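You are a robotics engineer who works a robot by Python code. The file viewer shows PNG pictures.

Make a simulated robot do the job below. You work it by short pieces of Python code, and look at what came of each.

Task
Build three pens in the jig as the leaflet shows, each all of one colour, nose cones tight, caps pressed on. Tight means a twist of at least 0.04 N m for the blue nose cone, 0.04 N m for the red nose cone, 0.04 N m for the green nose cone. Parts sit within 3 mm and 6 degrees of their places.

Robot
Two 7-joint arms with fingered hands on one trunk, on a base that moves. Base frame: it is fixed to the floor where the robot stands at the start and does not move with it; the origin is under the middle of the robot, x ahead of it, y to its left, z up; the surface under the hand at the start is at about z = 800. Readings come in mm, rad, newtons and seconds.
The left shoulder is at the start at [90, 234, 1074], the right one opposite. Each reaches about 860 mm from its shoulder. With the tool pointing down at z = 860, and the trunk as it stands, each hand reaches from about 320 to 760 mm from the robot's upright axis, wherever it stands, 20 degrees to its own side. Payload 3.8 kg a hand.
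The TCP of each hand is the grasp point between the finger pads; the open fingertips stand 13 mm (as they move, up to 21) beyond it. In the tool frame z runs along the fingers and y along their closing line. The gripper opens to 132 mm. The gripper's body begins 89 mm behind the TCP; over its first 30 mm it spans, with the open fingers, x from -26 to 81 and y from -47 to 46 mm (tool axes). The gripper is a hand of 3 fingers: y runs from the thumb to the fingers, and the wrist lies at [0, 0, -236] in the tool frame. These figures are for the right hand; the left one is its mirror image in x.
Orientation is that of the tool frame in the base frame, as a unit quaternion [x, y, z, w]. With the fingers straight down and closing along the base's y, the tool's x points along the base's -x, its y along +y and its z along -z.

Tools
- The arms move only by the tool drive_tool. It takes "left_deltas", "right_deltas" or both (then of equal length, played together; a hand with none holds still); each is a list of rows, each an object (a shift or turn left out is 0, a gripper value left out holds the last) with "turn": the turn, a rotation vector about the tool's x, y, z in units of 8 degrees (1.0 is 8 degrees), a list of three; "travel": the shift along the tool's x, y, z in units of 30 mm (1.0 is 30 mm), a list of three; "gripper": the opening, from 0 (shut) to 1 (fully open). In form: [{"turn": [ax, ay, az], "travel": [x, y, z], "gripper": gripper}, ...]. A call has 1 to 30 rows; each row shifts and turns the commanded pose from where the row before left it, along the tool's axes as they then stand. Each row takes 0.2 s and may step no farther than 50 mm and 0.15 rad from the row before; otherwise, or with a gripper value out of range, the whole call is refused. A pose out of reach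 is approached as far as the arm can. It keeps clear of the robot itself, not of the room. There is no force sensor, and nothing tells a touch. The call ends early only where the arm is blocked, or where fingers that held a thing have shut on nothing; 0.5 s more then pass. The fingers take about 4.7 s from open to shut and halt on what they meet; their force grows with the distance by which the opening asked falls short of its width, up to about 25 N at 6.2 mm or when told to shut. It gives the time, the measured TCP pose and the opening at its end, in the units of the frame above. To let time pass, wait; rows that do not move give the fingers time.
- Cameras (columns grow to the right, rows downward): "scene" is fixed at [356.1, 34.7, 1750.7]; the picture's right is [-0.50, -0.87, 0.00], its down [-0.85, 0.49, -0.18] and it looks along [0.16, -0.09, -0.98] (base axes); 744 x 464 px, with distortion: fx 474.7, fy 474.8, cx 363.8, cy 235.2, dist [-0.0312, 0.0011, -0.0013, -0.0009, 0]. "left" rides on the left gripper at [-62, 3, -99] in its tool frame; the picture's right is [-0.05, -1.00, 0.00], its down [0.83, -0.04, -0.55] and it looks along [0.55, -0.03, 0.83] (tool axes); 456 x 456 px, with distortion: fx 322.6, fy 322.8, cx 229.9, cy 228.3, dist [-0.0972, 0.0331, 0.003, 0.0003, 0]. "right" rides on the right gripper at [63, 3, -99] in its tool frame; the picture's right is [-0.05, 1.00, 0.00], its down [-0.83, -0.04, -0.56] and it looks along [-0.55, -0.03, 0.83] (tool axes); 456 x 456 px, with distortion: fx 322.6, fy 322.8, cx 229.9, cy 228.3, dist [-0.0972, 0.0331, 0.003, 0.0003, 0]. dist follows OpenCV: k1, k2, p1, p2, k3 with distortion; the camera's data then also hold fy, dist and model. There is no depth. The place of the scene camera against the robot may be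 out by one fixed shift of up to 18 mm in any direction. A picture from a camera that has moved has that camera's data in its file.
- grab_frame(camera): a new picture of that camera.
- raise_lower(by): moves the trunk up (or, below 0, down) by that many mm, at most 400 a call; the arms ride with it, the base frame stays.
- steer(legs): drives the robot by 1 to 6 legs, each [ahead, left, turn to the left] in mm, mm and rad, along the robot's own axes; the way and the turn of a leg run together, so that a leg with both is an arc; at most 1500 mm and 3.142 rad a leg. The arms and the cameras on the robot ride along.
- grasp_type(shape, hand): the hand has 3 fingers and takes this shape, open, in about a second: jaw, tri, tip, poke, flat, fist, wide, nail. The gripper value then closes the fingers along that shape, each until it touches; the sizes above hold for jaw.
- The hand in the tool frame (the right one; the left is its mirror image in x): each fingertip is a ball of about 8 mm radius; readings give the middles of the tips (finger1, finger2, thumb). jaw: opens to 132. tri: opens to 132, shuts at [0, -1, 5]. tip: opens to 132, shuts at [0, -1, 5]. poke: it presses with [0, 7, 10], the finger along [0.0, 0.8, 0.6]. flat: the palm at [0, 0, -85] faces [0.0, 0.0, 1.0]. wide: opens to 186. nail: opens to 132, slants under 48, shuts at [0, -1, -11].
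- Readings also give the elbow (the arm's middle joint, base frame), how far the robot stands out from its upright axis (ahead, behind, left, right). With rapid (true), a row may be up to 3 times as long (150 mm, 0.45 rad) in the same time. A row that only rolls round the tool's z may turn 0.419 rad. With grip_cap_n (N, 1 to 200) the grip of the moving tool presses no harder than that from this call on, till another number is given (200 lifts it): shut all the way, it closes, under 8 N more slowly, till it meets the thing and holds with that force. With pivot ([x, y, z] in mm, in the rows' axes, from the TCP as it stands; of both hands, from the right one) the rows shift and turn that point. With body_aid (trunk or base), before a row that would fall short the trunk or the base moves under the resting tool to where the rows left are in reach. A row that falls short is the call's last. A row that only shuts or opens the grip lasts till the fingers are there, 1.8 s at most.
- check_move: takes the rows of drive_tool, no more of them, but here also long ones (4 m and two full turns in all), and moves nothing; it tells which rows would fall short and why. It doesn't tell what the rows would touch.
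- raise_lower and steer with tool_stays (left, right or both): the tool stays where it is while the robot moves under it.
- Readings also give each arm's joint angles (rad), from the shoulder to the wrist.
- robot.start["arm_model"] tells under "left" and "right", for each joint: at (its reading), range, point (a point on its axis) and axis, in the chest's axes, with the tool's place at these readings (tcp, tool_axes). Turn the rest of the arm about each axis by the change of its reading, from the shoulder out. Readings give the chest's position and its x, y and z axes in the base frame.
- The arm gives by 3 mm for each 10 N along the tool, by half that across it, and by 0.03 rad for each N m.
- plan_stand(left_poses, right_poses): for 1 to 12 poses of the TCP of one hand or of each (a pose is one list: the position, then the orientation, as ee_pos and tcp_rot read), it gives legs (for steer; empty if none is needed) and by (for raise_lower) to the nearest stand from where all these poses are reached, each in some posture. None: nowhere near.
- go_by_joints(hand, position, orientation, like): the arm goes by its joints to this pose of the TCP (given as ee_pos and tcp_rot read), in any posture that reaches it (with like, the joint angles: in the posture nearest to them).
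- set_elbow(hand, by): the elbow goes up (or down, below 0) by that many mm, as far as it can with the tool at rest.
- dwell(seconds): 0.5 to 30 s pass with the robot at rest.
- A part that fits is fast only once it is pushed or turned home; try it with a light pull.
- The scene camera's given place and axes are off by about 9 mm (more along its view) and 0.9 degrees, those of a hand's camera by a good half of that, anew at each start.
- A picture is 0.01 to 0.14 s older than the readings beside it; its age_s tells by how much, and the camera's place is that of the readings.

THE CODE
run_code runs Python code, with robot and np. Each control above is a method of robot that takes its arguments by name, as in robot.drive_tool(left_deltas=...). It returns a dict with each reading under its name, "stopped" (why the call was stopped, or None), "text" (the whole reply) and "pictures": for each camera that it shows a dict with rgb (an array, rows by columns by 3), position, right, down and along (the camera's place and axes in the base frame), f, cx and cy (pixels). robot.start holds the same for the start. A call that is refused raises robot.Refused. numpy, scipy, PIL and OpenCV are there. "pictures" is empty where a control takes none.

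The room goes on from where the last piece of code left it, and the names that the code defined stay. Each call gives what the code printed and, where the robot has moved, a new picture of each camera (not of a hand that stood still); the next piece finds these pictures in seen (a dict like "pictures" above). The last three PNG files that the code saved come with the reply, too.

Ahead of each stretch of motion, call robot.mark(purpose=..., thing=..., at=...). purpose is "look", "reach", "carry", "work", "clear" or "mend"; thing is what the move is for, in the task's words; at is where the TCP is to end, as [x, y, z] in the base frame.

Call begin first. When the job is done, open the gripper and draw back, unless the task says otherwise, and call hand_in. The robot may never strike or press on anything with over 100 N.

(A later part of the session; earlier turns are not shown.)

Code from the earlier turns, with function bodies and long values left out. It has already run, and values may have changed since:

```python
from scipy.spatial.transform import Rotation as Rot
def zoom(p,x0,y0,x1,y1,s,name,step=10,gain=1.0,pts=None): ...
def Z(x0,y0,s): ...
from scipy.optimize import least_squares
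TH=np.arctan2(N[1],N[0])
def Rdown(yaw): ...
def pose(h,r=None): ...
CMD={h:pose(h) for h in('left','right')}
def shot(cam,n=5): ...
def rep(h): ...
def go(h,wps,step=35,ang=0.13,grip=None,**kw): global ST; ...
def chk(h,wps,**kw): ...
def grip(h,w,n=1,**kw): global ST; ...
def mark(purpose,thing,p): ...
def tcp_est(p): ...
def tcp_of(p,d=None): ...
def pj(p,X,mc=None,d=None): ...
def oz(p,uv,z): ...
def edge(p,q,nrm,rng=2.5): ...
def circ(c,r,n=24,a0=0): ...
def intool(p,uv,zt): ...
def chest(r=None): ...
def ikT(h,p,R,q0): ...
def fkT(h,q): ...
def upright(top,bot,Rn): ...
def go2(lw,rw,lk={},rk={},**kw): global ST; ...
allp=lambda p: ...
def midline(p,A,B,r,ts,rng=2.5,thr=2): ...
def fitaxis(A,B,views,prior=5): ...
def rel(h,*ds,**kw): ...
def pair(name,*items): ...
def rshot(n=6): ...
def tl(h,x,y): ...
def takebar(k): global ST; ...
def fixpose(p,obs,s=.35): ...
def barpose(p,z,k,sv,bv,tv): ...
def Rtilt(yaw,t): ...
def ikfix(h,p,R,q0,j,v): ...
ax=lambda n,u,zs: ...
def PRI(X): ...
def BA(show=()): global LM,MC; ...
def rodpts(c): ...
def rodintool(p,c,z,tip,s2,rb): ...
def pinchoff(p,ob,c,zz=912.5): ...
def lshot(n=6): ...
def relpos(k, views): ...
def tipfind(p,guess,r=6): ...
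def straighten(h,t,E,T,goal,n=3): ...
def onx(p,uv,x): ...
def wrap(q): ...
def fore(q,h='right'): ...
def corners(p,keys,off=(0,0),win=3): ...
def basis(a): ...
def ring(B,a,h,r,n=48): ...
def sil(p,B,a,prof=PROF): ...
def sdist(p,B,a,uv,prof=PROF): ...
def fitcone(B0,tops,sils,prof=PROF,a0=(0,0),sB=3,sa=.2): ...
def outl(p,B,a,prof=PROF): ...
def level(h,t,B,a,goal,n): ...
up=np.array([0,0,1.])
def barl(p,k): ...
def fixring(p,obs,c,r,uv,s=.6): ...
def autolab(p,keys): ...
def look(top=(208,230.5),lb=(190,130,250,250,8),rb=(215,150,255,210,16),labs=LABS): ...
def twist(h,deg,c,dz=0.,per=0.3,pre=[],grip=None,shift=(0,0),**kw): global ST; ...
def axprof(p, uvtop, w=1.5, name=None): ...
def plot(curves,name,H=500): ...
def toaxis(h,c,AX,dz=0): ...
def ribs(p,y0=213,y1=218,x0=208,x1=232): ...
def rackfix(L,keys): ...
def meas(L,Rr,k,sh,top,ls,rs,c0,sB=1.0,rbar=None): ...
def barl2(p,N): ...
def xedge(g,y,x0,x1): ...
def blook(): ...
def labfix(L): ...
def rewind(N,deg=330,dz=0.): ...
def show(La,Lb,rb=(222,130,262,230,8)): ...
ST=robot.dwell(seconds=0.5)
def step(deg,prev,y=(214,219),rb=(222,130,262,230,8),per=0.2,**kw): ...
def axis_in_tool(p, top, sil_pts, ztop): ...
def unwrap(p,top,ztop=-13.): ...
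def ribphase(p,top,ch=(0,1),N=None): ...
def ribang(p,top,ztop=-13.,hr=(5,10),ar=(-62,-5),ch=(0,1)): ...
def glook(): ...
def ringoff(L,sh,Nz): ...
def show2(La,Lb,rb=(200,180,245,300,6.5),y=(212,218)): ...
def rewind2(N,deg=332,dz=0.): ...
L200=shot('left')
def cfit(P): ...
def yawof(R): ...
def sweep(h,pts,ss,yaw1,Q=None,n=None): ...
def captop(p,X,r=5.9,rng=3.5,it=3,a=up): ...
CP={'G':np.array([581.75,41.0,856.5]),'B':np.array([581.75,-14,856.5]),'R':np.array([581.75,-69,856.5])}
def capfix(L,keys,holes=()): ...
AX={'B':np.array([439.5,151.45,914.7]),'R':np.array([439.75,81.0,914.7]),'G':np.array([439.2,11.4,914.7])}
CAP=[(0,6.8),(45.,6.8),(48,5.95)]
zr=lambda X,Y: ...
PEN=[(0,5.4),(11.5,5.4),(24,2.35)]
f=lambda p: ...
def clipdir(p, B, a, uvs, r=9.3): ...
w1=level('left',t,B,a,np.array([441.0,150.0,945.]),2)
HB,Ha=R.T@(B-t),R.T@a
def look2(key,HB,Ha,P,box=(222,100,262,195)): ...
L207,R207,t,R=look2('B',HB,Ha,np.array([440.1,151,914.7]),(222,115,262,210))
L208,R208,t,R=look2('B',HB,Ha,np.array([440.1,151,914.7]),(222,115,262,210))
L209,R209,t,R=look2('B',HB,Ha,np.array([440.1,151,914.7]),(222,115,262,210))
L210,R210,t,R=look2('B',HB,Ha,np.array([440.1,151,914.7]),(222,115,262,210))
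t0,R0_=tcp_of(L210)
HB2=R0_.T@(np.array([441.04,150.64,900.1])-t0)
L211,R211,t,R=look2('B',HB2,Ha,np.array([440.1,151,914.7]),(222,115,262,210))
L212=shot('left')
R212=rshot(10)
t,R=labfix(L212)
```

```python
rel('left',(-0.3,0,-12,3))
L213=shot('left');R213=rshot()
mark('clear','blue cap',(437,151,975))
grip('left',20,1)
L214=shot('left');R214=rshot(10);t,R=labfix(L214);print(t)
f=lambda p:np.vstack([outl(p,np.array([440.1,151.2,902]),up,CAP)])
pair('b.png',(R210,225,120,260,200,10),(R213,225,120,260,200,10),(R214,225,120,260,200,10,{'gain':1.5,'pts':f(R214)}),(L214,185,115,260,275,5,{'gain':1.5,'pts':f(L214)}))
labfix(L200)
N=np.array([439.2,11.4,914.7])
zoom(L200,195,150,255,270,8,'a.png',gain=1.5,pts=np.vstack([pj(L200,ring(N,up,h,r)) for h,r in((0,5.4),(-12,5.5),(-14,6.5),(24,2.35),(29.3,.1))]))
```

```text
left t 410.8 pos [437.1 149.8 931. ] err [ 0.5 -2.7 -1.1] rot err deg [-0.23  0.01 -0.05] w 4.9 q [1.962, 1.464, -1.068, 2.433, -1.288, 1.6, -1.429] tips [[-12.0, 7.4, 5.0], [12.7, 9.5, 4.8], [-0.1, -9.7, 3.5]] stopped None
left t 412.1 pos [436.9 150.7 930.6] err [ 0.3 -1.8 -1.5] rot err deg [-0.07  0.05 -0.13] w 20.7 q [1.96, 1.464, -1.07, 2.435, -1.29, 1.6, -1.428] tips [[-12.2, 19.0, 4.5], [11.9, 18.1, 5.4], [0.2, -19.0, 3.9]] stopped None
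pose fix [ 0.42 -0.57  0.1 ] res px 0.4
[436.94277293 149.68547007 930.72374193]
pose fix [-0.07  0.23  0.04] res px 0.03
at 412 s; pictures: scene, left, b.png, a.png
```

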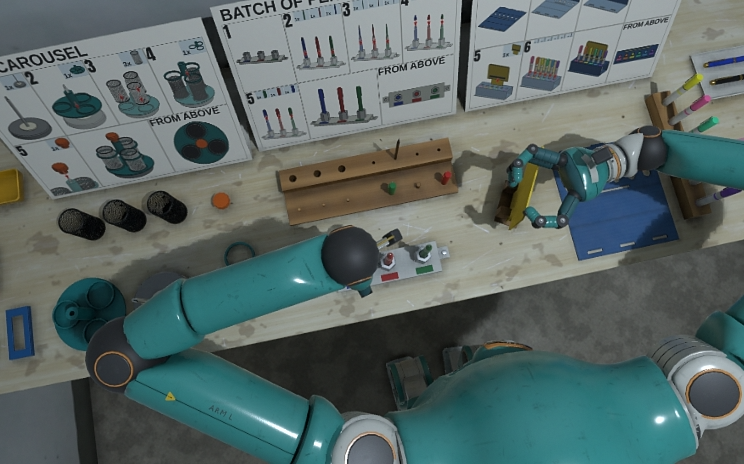

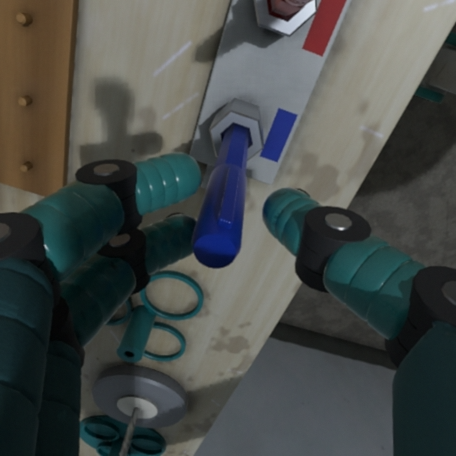

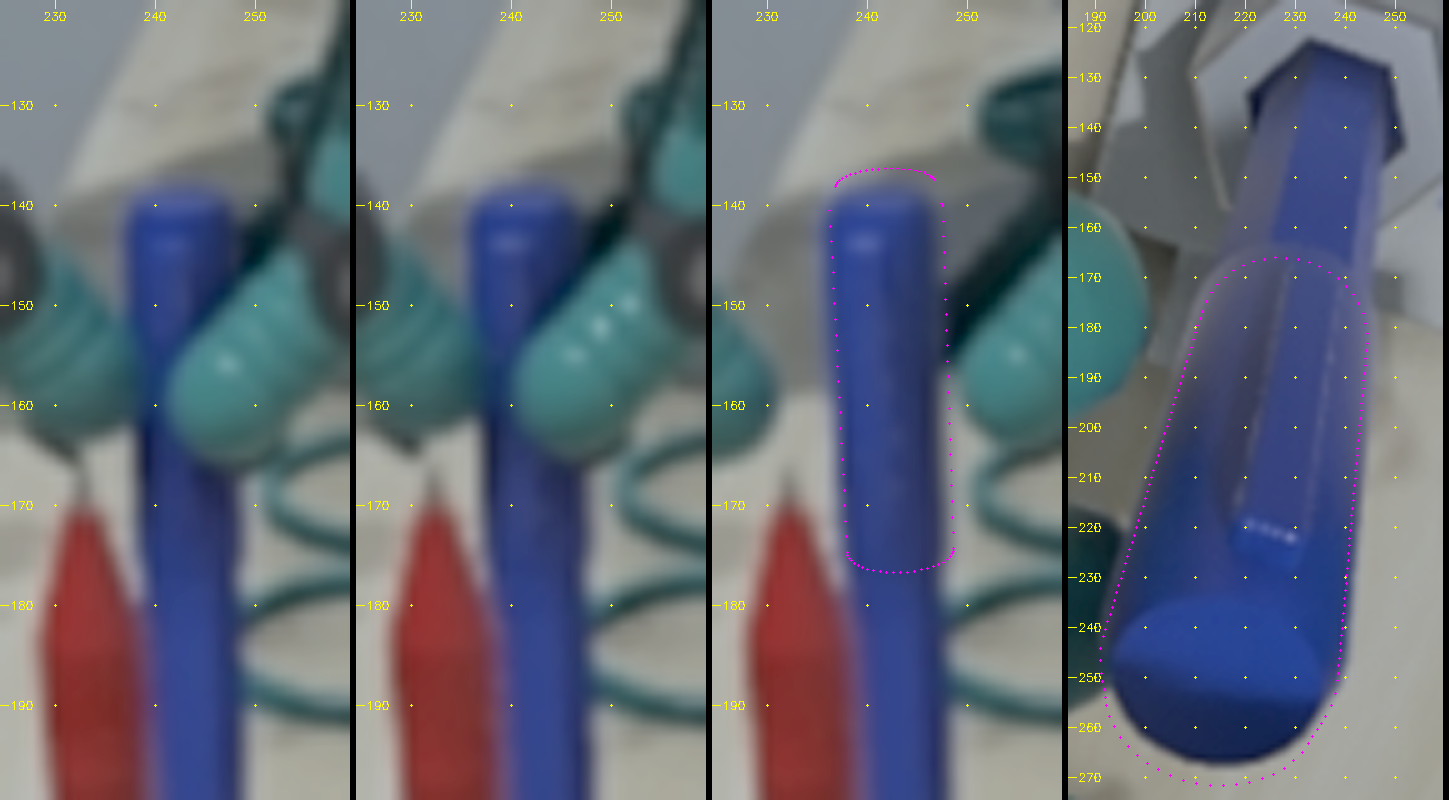

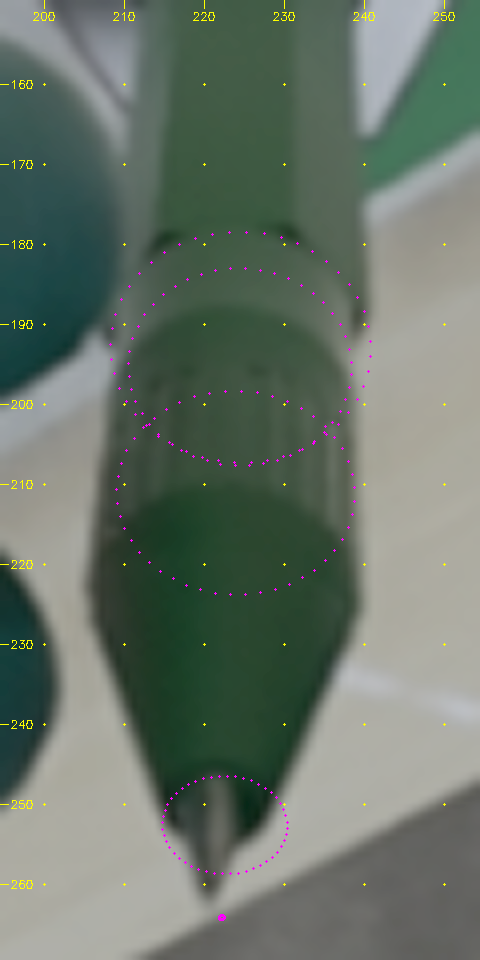

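```python
def snapsil(p,B,a,prof,rng=2.5,thr=3):
    Q=outl(p,B,a,prof)[::2];c=Q.mean(0);T=np.roll(Q,-1,0)-np.roll(Q,1,0);N=np.c_[T[:,1],-T[:,0]];N/=np.linalg.norm(N,axis=1)[:,None];N*=np.sign(((Q-c)*N).sum(1))[:,None]
    E=[edge(p,q,n_,rng) for q,n_ in zip(Q,N)];return np.array([e[0] for e in E if e[1]>thr])
def autocap(ps,B,a,rng=(3.5,2,1.2)):
    B=np.array(B,float);a=np.array(a,float)
    for rg in rng:
        S=[(p,snapsil(p,B,a,CAP,rg if p['cam']=='left' else min(rg,2))) for p in ps];tp=captop(ps[0],B+48*a,5.95,rg,a=a)[0]
        def f(x):
            a_=np.r_[x[3:5],1.];a_/=np.linalg.norm(a_)
            return np.concatenate([sdist(p,x[:3],a_,uv-([x[5],0] if p['cam']=='right' else 0),CAP) for p,uv in S]+[(pj(ps[0],x[:3]+48*a_)[0]-tp)]*6+[[x[5]*.5]])
        r=least_squares(f,np.r_[B,a[:2]/a[2],0],x_scale=[1,1,1,.05,.05,1],loss='cauchy',f_scale=.4);B=r.x[:3];a=np.r_[r.x[3:5],1.];a/=np.linalg.norm(a)
    print('mouth',B.round(2),'top',(B+48*a).round(2),'lean',np.degrees(a[:2]).round(1),'dx right',r.x[5].round(2));return B,a
B,a=autocap([L214,R214],[440.2,150.5,900.4],up)
zl0=Z(185,115,5);zl=lambda X,Y:zl0(X-1068,Y)
print(clipdir(L214,B,a,[zl(1238,522),zl(1300,541)],9.45))
sv=CMD['left'];p0=sv[0].copy()
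w0=[(p0+[0,0,40],None,{'n':2})];CMD['left']=(w0[0][0],sv[1])
gR=CP['R']+[2.95,3.3,0];gR[2]=882
w=w0+sweep('left',[(490,112,972),(565,5,915),gR],[.25,.68,1],105);CMD['left']=sv
chk('left',w)
print(ST['right_fingertips'],pose('right')[0])
tr,Rr=pose('right')
RP=np.array([tr+Rr@q for q in [(12,28,-9),(-12,28,-9),(0,-28,-9),(12,52,-12),(-12,52,-12),(12,60,-45),(-12,60,-45),(0,-50,-12)]]);print(RP.round())
LP=np.array([(x,y,z) for x in(-81,26) for y in(-47,47) for z in(-89,-119,-150)]+[(0,55,-41),(0,-55,-41),(0,0,5),(-90,0,-99)])
for p,R,_ in w[::2]+w[-1:]:
    X=p+LP@R.T;print(p.round(),round(yawof(R)),np.linalg.norm(X[:,None]-RP[None],axis=2).min().round(),'refill tool',(R.T@(np.array([642.7,20.9,938])-p)).round())
```

```text
mouth [440.05 149.46 901.72] top [440.17 150.03 949.71] lean [0.1 0.7] dx right -0.45
[(np.float64(-79.3), np.float64(46.1)), (np.float64(-100.3), np.float64(46.1))]
24 every row is in reach
left fingertips at the last pose, as now bent (base frame): [[514.0, -239.0, 875.0], [513.0, -263.0, 875.0], [551.0, -253.0, 876.0]]
[[11.5, 27.8, -9.5], [-11.6, 27.9, -9.6], [0.3, -28.9, -10.5]] [ 478.26452749 -128.75807448 1010.8       ]
[[ 507. -133. 1023.]
 [ 507. -133.  999.]
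 [ 452. -142. 1011.]
 [ 532. -132. 1023.]
 [ 531. -132.  999.]
 [ 545. -164. 1023.]
 [ 545. -164.  999.]
 [ 431. -148. 1011.]]
Traceback (most recent call last):
  File "code237", line 26, in <module>
    X=p+LP@R.T;print(p.round(),round(yawof(R)),np.linalg.norm(X[:,None]-RP[None],axis=2).min().round(),'refill tool',(R.T@(np.array([642.7,20.9,938])-p)).round())
           ^^^
AttributeError: 'NoneType' object has no attribute 'T'
at 412 s; pictures: scene
```

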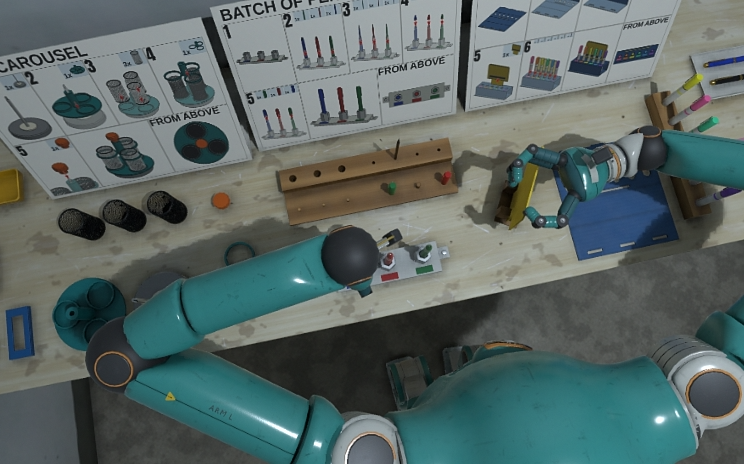

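```python
def clear(w):
    R=CMD['left'][1]
    for i,(p,R1,_) in enumerate(w):
        R=R if R1 is None else R1
        if i%2==0 or i==len(w)-1:
            X=p+LP@R.T;print(p.round(),round(yawof(R)),np.linalg.norm(X[:,None]-RP[None],axis=2).min().round(),'refill tool',(R.T@(np.array([642.7,20.9,938])-p)).round())
clear(w)
```

```text
[437. 153. 972.] -75 211.0 refill tool [-180.  162.   48.]
[457. 140. 972.] -59 188.0 refill tool [-198.   94.   43.]
[476. 125. 972.] -42 169.0 refill tool [-192.   33.   38.]
[494. 107. 972.] -26 163.0 refill tool [-171.  -15.   34.]
[513.  87. 965.] -10 164.0 refill tool [-139.  -45.   26.]
[531.  63. 951.] 7 140.0 refill tool [-106.  -56.   12.]
[548.  39. 936.] 23 116.0 refill tool [-80. -54.  -4.]
[560.  16. 921.] 40 102.0 refill tool [-67. -48. -18.]
[569.  -6. 910.] 56 100.0 refill tool [-64. -45. -29.]
[576. -26. 900.] 72 95.0 refill tool [-65. -48. -39.]
[582. -46. 891.] 89 62.0 refill tool [-69. -59. -48.]
[585. -66. 882.] 105 33.0 refill tool [-69. -78. -56.]
at 412 s; pictures: none, as the robot has not moved
```

```python
go('left',w[:1])
mark('reach','red cap',(584.3,-68.3,849))
go('left',w[1:])
L215=shot('left');R215=rshot()
t,R=capfix(L215,'R',['rbB','rbG'])
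pts=np.vstack([np.vstack([outl(L215,X-[0,0,48],up,CAP),pj(L215,circ(X,5.9))]) for X in [CP['R']]]+[pj(L215,[LM['rbB'],LM['rbG']])])
zoom(L215,150,0,456,260,4,'a.png',gain=1.7,pts=pts)
```

```text
left t 412.9 pos [436.9 148.7 970.2] err [ 0.3 -3.9 -1.9] rot err deg [-0.07  0.05 -0.13] w 20.3 q [2.063, 1.47, -1.042, 2.382, -1.176, 1.662, -1.445] tips [[-12.2, 19.0, 4.5], [11.9, 18.1, 5.4], [0.2, -19.0, 3.9]] stopped None
left t 417.6 pos [585.3 -66.2 879.9] err [ 0.6 -0.5 -2.1] rot err deg [0.16 0.3  0.04] w 20.3 q [2.206, 0.654, -1.496, 1.51, -1.34, 1.459, 1.574] tips [[-12.2, 19.0, 4.5], [11.9, 18.1, 5.4], [0.2, -19.0, 3.9]] stopped None
pose fix [-0.13 -1.4  -1.17] res px 4.94
R (array([219.87050365, 185.52838714]), np.float64(0.24703938663581776)) [581.67 -67.96 856.5 ] tool [-0.28  4.25 22.58]
tcp [585.98 -67.21 879.06]
at 418 s; pictures: scene, left, a.png
```

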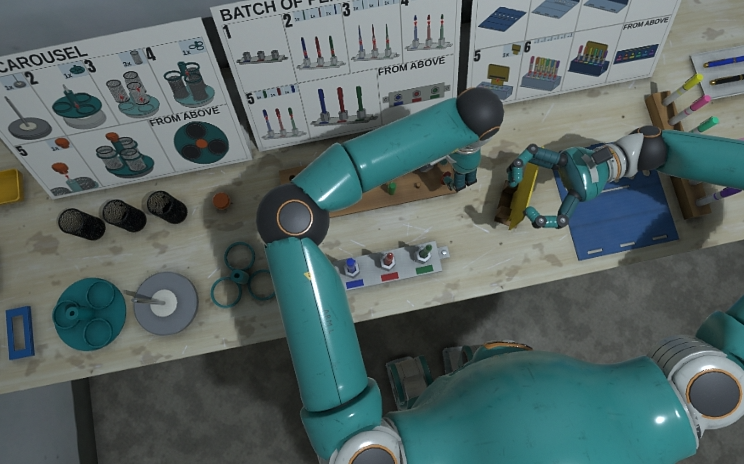

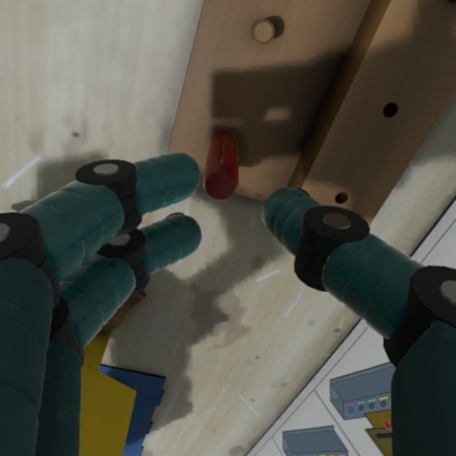

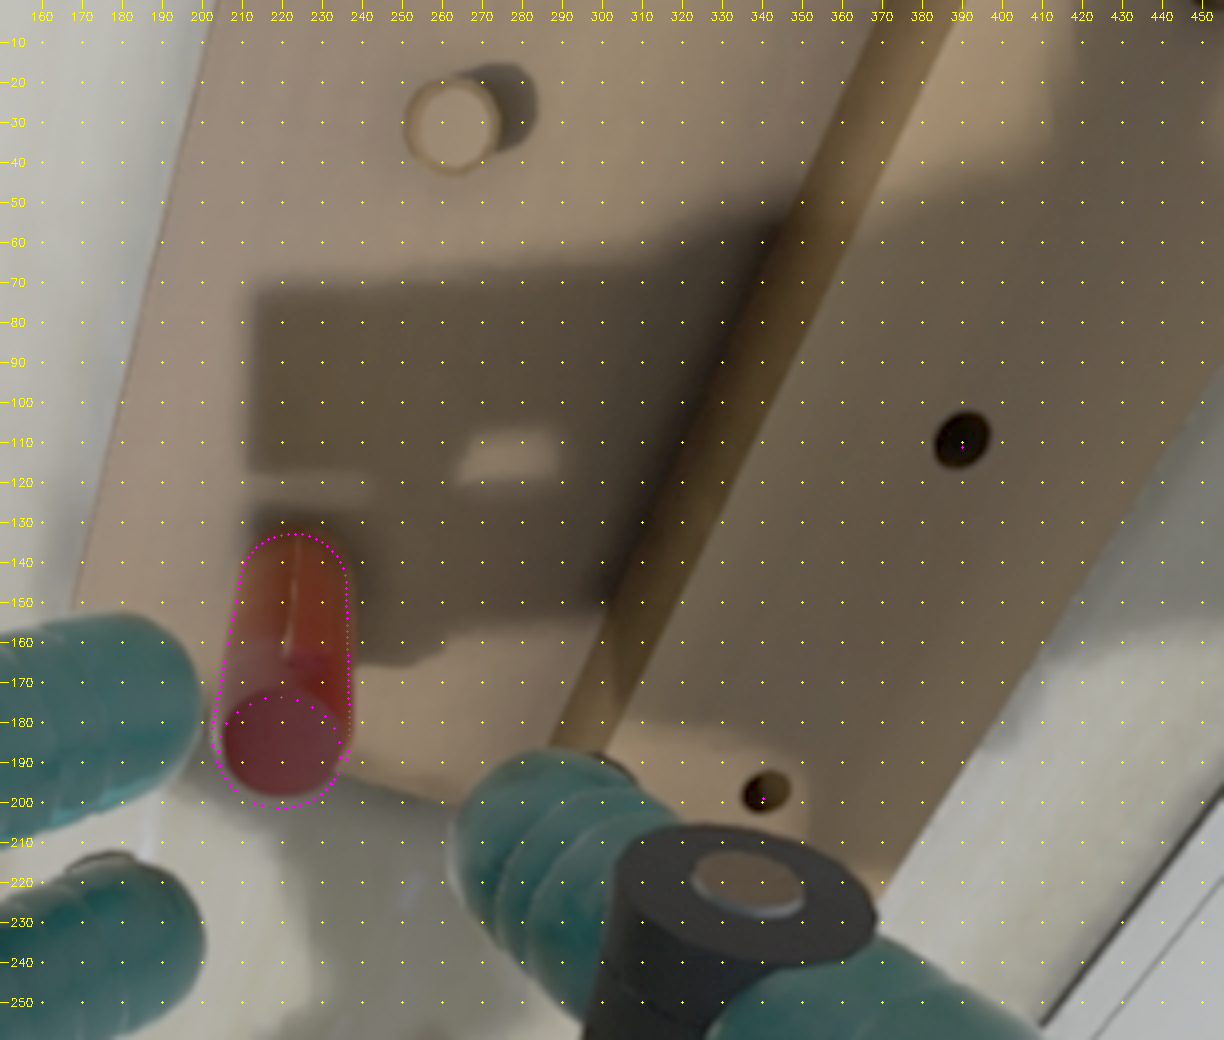

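```python
L215.pop('d',None)
fixpose(L215,[(CP['R'],np.array([219.9,185.3])),('rbB',np.array([341,197.3])),('rbG',np.array([390,109.4]))],.5)
t,R=tcp_of(L215);X=oz(L215,(219.9,185.3),856.5);print(t.round(2),X.round(2),(R.T@(X-t)).round(2))
g=X-R@[0,2.4,0];d=g-t;d[2]=849.3-t[2];d[:2]+=[0.4,1.1];print(d)
if np.abs(d[:2]).max()<3:
    rel('left',(d[0],d[1],d[2]+6.5,2),(0,0,-6.5,1))
    L216=shot('left');L216['d']=L215['d']
    t,R=capfix(L216,'R',['rbG'])
    pts=np.vstack([np.vstack([outl(L216,X-[0,0,48],up,CAP),pj(L216,circ(X,5.9))]) for X in [CP['R']]]+[pj(L216,[LM['rbB'],LM['rbG']])])
    zoom(L216,150,0,456,260,4,'a.png',gain=1.7,pts=pts)
```

```text
pose fix [-0.34 -1.83 -0.17] res px 0.6
[585.77 -67.64 880.06] [581.58 -68.8  856.5 ] [ 0.12  4.25 23.58]
[ -1.47120457   0.56117994 -30.76237291]
left t 418.7 pos [584.3 -67.4 849.6] err [ 1.1 -2.2 -1.6] rot err deg [ 0.01  0.26 -0.2 ] w 20.3 q [2.162, 0.644, -1.518, 1.531, -1.384, 1.412, 1.588] tips [[-12.2, 19.0, 4.5], [11.9, 18.1, 5.4], [0.2, -19.0, 3.9]] stopped None
pose fix [ 0.06 -0.59  0.28] res px 0.51
R (array([223.817738  , 231.70903876]), np.float64(-0.1455455208849015)) [581.63 -68.83 856.5 ] tool [ 1.04  2.1  -6.47]
tcp [583.36 -67.29 850.02]
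at 419 s; pictures: scene, left, a.png
```

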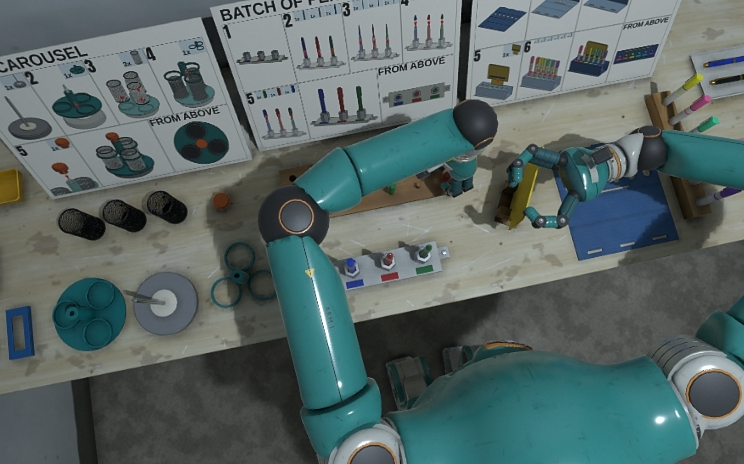

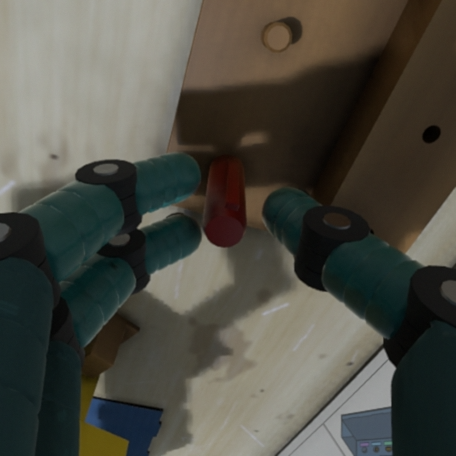

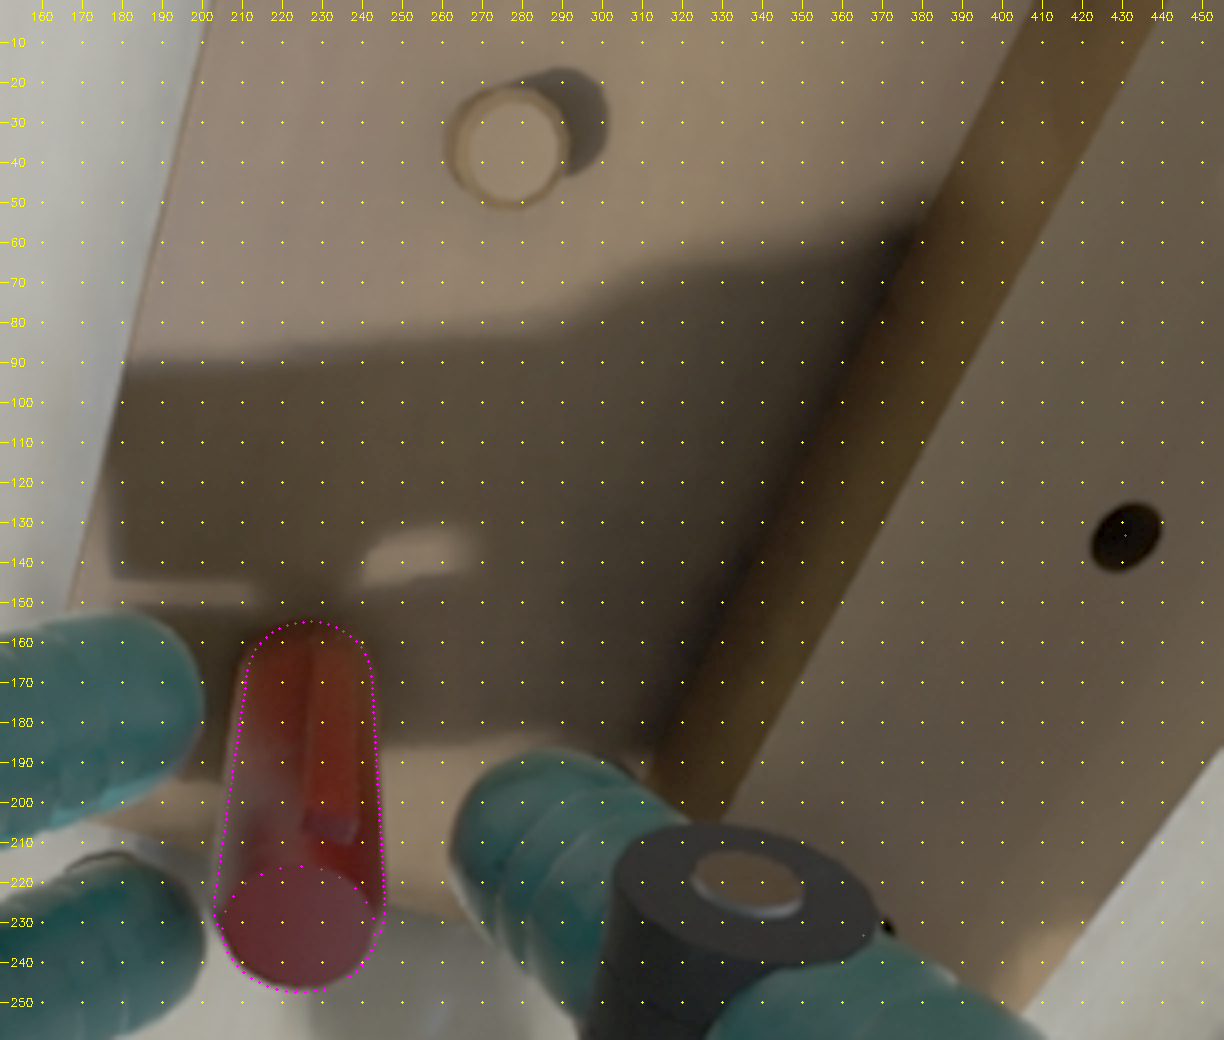

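```python
rel('left',(0.4,-0.9,-1,1),grip=0,grip_cap_n=8)
L217=shot('left');L217['d']=L216['d']
QT=Rot.from_matrix(Rdown(-75).T@w1[1]).as_rotvec();print(np.degrees(QT))
RT=Rdown(-75)@Rot.from_rotvec(QT).as_matrix()
goal=np.array([439.6,80.8,953.])-RT@HB+[-1,1.6,1.5]
sv=CMD['left'];p0=sv[0].copy()
w0=[(p0+[0,0,18],None,{'n':2})];CMD['left']=(w0[0][0],sv[1])
w=w0+sweep('left',[p0+[-3,16,42],(505,48,985),goal],[.15,.7,1],-75,QT);CMD['left']=sv
chk('left',w);clear(w)
zoom(L217,170,130,290,270,6,'a.png',gain=1.7)
```

```text
left t 419.4 pos [583.5 -67.6 848.8] err [-0.1 -1.6 -1.4] rot err deg [ 0.01  0.26 -0.2 ] w 1.3 q [2.161, 0.641, -1.52, 1.525, -1.386, 1.412, 1.588] tips [[-11.8, 12.1, 6.1], [12.2, 11.8, 6.7], [0.4, -9.6, 5.0]] stopped None
[-4.22938504 -0.69873973  0.        ]
24 every row is in reach
left fingertips at the last pose, as now bent (base frame): [[451.0, -77.0, 987.0], [452.0, -53.0, 987.0], [430.0, -64.0, 986.0]]
[584. -66. 868.] 105 32.0 refill tool [-69. -80. -70.]
[582. -57. 883.] 89 51.0 refill tool [-79. -58. -56.]
[579. -46. 898.] 72 76.0 refill tool [-83. -40. -41.]
[573. -31. 915.] 56 85.0 refill tool [-82. -29. -23.]
[562. -14. 934.] 40 76.0 refill tool [-85. -25.  -4.]
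[548.   4. 953.] 23 83.0 refill tool [-93. -23.  14.]
[533.  22. 969.] 7 99.0 refill tool [-109.  -16.   31.]
[516.  39. 980.] -10 116.0 refill tool [-127.    2.   43.]
[500.  52. 986.] -26 116.0 refill tool [-141.   32.   51.]
[481.  63. 990.] -42 117.0 refill tool [-147.   74.   58.]
[459.  73. 993.] -59 134.0 refill tool [-139.  126.   65.]
[436.  82. 994.] -75 156.0 refill tool [-111.  180.   70.]
at 419 s; pictures: scene, left, a.png
```

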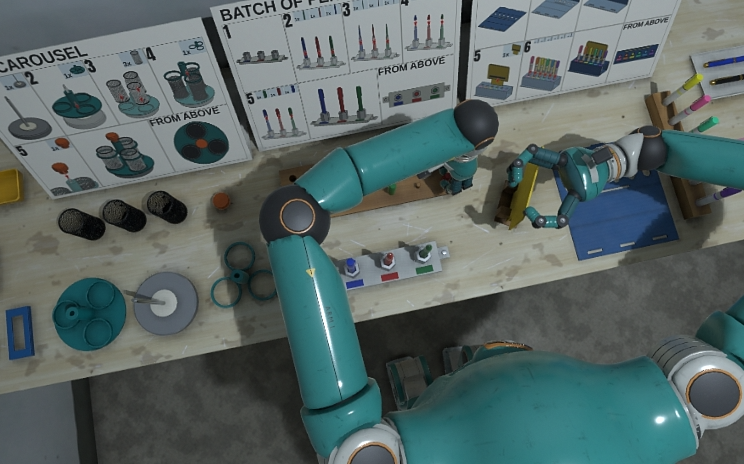

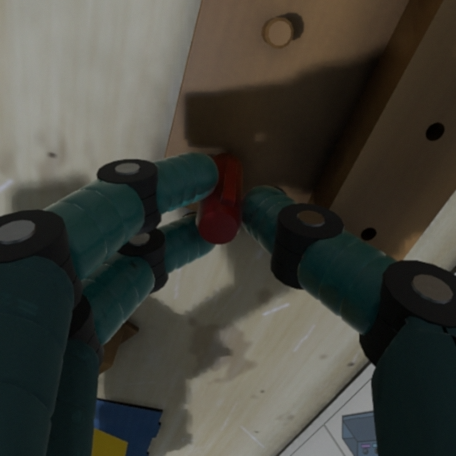

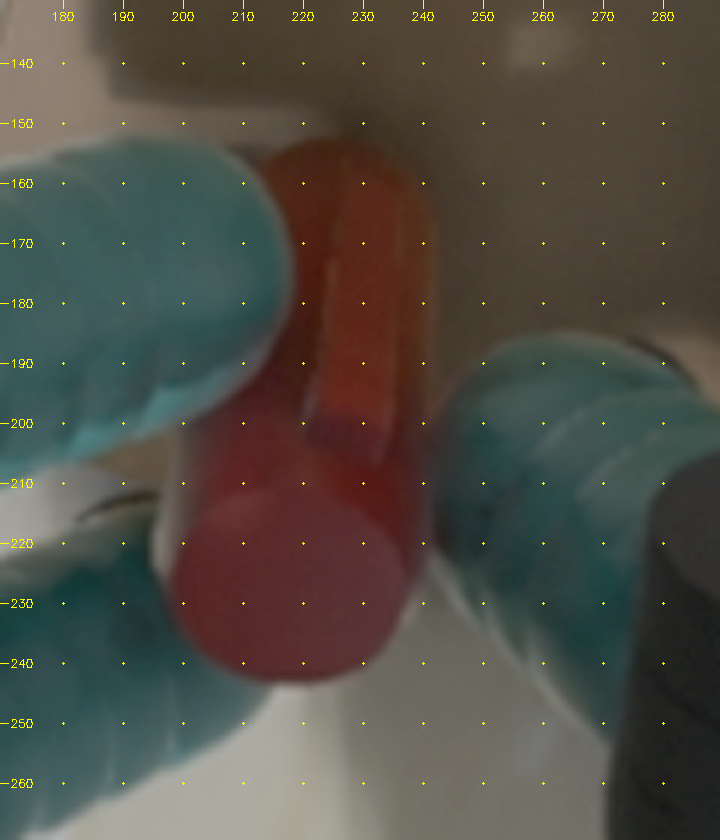

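```python
mark('carry','red cap',goal)
go('left',w)
L218=shot('left');R218=rshot();t,R=labfix(L218);print(t)
B,a=autocap([L218,R218],t+R@(HB+[0,0,1]),R@Ha)
f=lambda p:np.vstack([outl(p,B,a,CAP),pj(p,ring(B,a,48,5.95)),outl(p,AX['R'],up,PEN),pj(p,ring(AX['R'],up,11.5,5.4))])
pair('a.png',(L218,190,115,260,260,8,{'gain':1.6,'pts':f(L218)}),(R218,212,95,252,200,11,{'gain':1.5,'pts':f(R218)}))
```

```text
left t 424.6 pos [-186.8  479.4 -956.9] err [ -622.5   397.8 -1950.5] rot err deg [ -83.11 -156.23   -5.21] w 3.9 q [2.147, 1.192, -1.019, 2.281, -1.157, 1.737, -1.243] tips [[-12.2, 10.7, 5.6], [12.5, 9.9, 5.3], [0.5, -8.8, 3.1]] stopped None
pose fix [0.02 0.6  0.12] res px 1.21
[-186.81460752  479.51896227 -957.57957429]
mouth [-190.99  482.99 -967.15] top [-189.27  479.54 -919.31] lean [ 2.1 -4.1] dx right -0.58
at 425 s; pictures: scene, left, a.png
```

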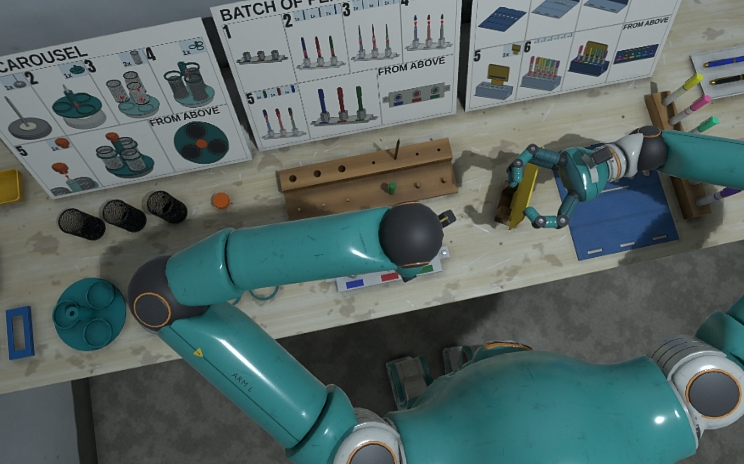

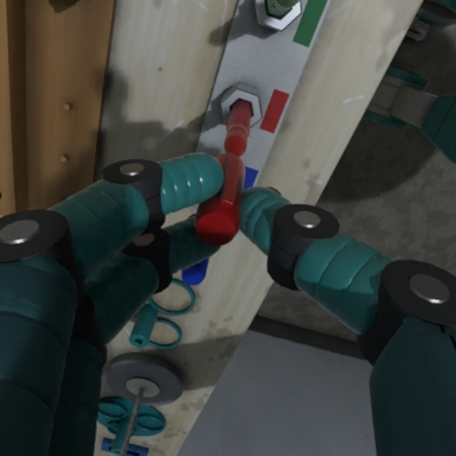

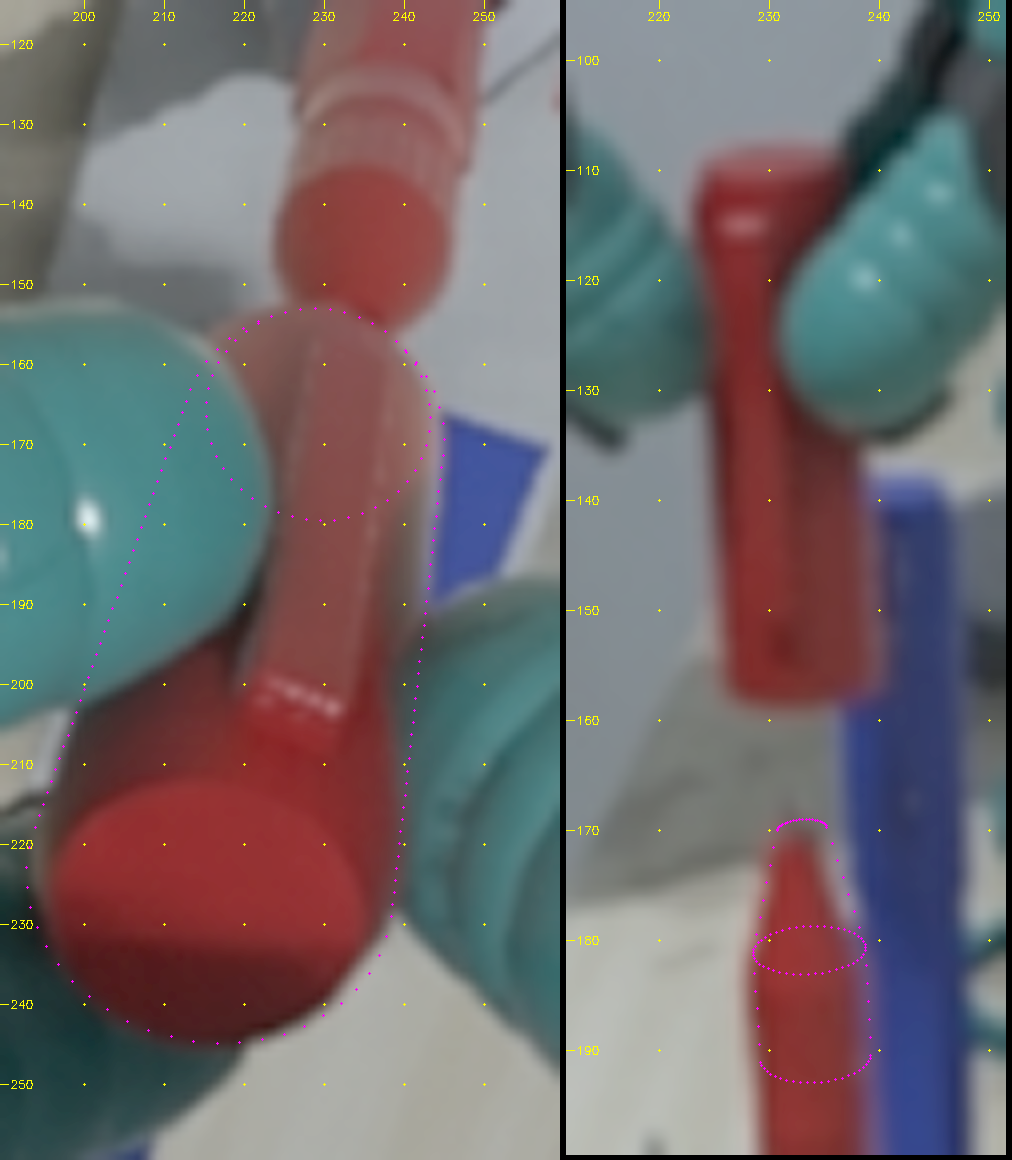

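```python
RPLACE=RT.copy();RT=Rot.from_euler('z',TH).as_matrix();print(np.degrees(TH),tcp_est(L216)[0],L216['T0'][0]);rep('left')
mark('carry','red cap',(436,81,968))
L218.pop('T0',None);t,R=labfix(L218);print(t)
B,a=autocap([L218,R218],t+R@(HB+[0,1,1]),R@Ha)
zl=Z(190,115,8)
print('pen near pts',oz(L218,zl(368,166),926.2),'blue was [442.1,144.6]')
print(clipdir(L218,B,a,[zl(252,682),zl(345,713)],9.45))
f=lambda p:np.vstack([outl(p,B,a,CAP),pj(p,ring(B,a,48,5.95)),outl(p,AX['R'],up,PEN),pj(p,ring(AX['R'],up,11.5,5.4))])
pair('a.png',(L218,190,115,260,260,8,{'gain':1.6,'pts':f(L218)}),(R218,212,95,252,200,11,{'gain':1.5,'pts':f(R218)}))
```

```text
-18.769774905563487 [583.30096162 -66.69605806 849.73729336] [583.30096162 -66.69605806 849.73729336]
left t 424.6 pos [435.9  81.1 991.9] err [ 0.2 -0.5 -1.7] rot err deg [ 0.2   0.3  -0.19] w 3.9 q [2.147, 1.192, -1.019, 2.281, -1.157, 1.737, -1.243] tips [[-12.2, 10.7, 5.6], [12.5, 9.9, 5.3], [0.5, -8.8, 3.1]] stopped None
pose fix [ 1.59 -0.23 -0.03] res px 0.5
[437.0728962   80.53370949 992.58149111]
mouth [441.48  80.69 952.99] top [ 441.31   80.96 1000.99] lean [-0.2  0.3] dx right -0.64
pen near pts [441.49756207  74.629712   926.2       ] blue was [442.1,144.6]
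[(np.float64(-83.1), np.float64(46.1)), (np.float64(-105.4), np.float64(45.8))]
at 425 s; pictures: a.png
```

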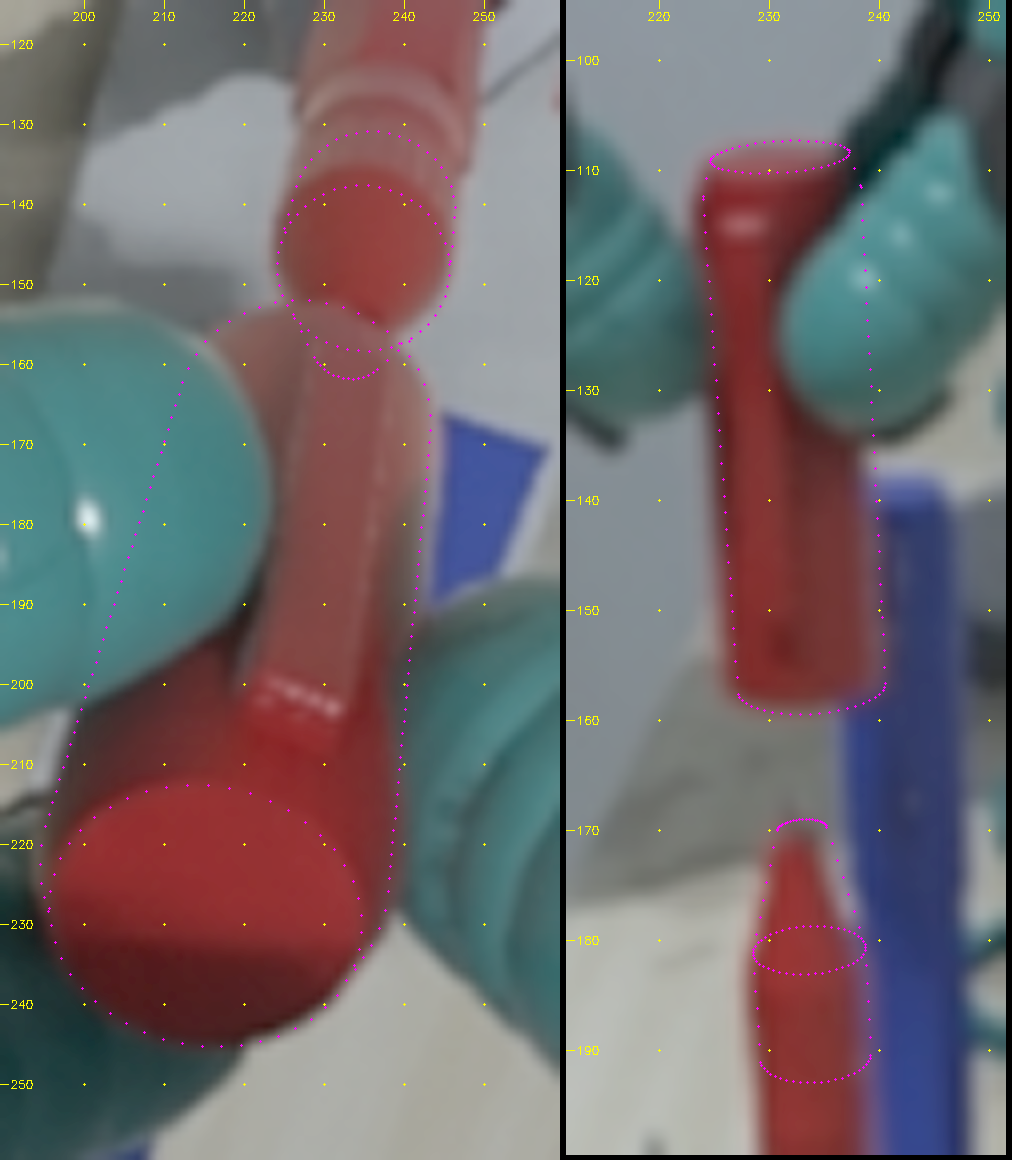

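```python
HBr,Har=R.T@(B-t),R.T@a
Qz=Rot.from_euler('z',4,degrees=True).as_matrix()
tn=np.array([440.0,81.2,945.])+Qz@(t-B);p1=CMD['left'][0]+tn-t
go('left',[(p1,Qz@CMD['left'][1],{'n':2}),(p1+[0,0,-17],None,{'n':2}),(p1+[0,0.5,-38],None,{'n':4})])
L219,R219,t,R=look2('R',HBr,Har,np.array([439.9,81.2,914.7]),(214,135,254,230))
```

```text
left t 426.6 pos [435.   81.9 947.4] err [ 0.7 -0.3 -0.2] rot err deg [ 0.14  0.23 -0.14] w 3.9 q [2.058, 1.182, -1.07, 2.349, -1.271, 1.676, -1.141] tips [[-12.2, 10.7, 5.6], [12.5, 9.9, 5.3], [0.5, -8.8, 3.1]] stopped None
pose fix [ 0.1  -0.32  0.48] res px 0.42
tcp [435.14  81.2  947.18] mouth [439.48  81.73 907.59] lean [-0.2  0.2]
at 427 s; pictures: scene, left, a.png
```

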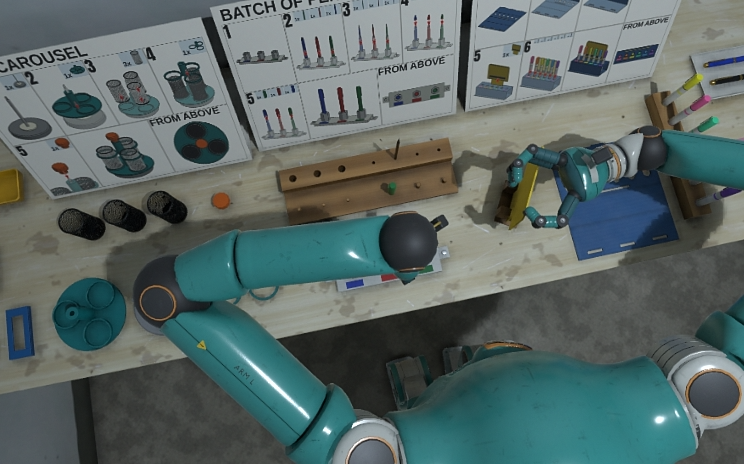

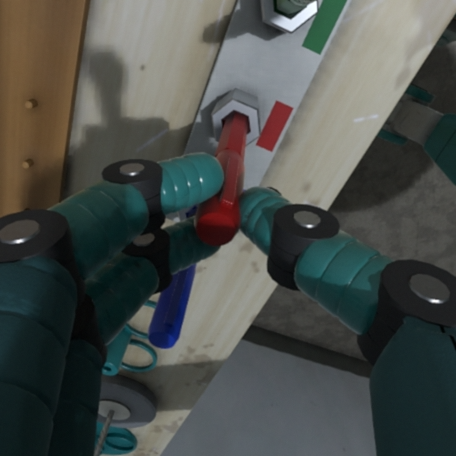

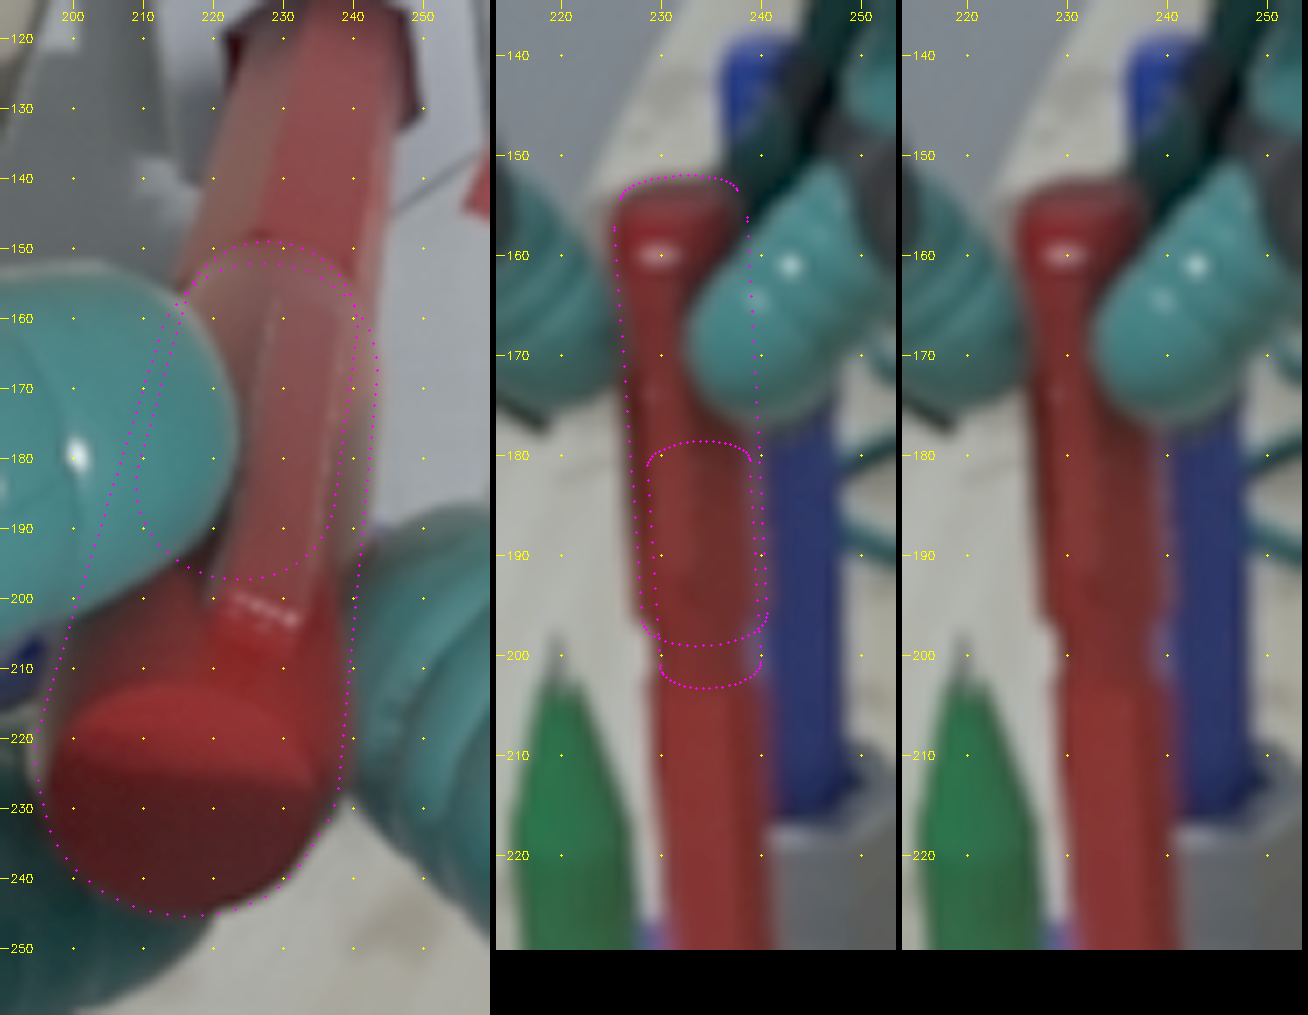

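```python
mark('work','red cap',(435.5,81,935))
rel('left',(0.4,0,-7,2),(0,0.5,-10,4),grip_cap_n=10)
L220,R220,t,R=look2('R',HBr,Har,np.array([439.9,81.2,914.7]),(214,135,254,230))
```

```text
left t 427.9 pos [436.3  79.5 935.4] err [ 1.7 -3.2  4.8] rot err deg [-0.17 -0.12  0.09] w 4.2 q [2.03, 1.176, -1.082, 2.365, -1.314, 1.658, -1.133] tips [[-11.8, 10.2, 5.4], [11.5, 10.0, 3.9], [0.5, -8.8, 3.1]] stopped None
pose fix [-0.01 -0.46  0.07] res px 0.41
tcp [436.02  80.34 935.64] mouth [440.67  80.63 896.07] lean [-0.6  0.6]
at 428 s; pictures: scene, right, left, a.png
```

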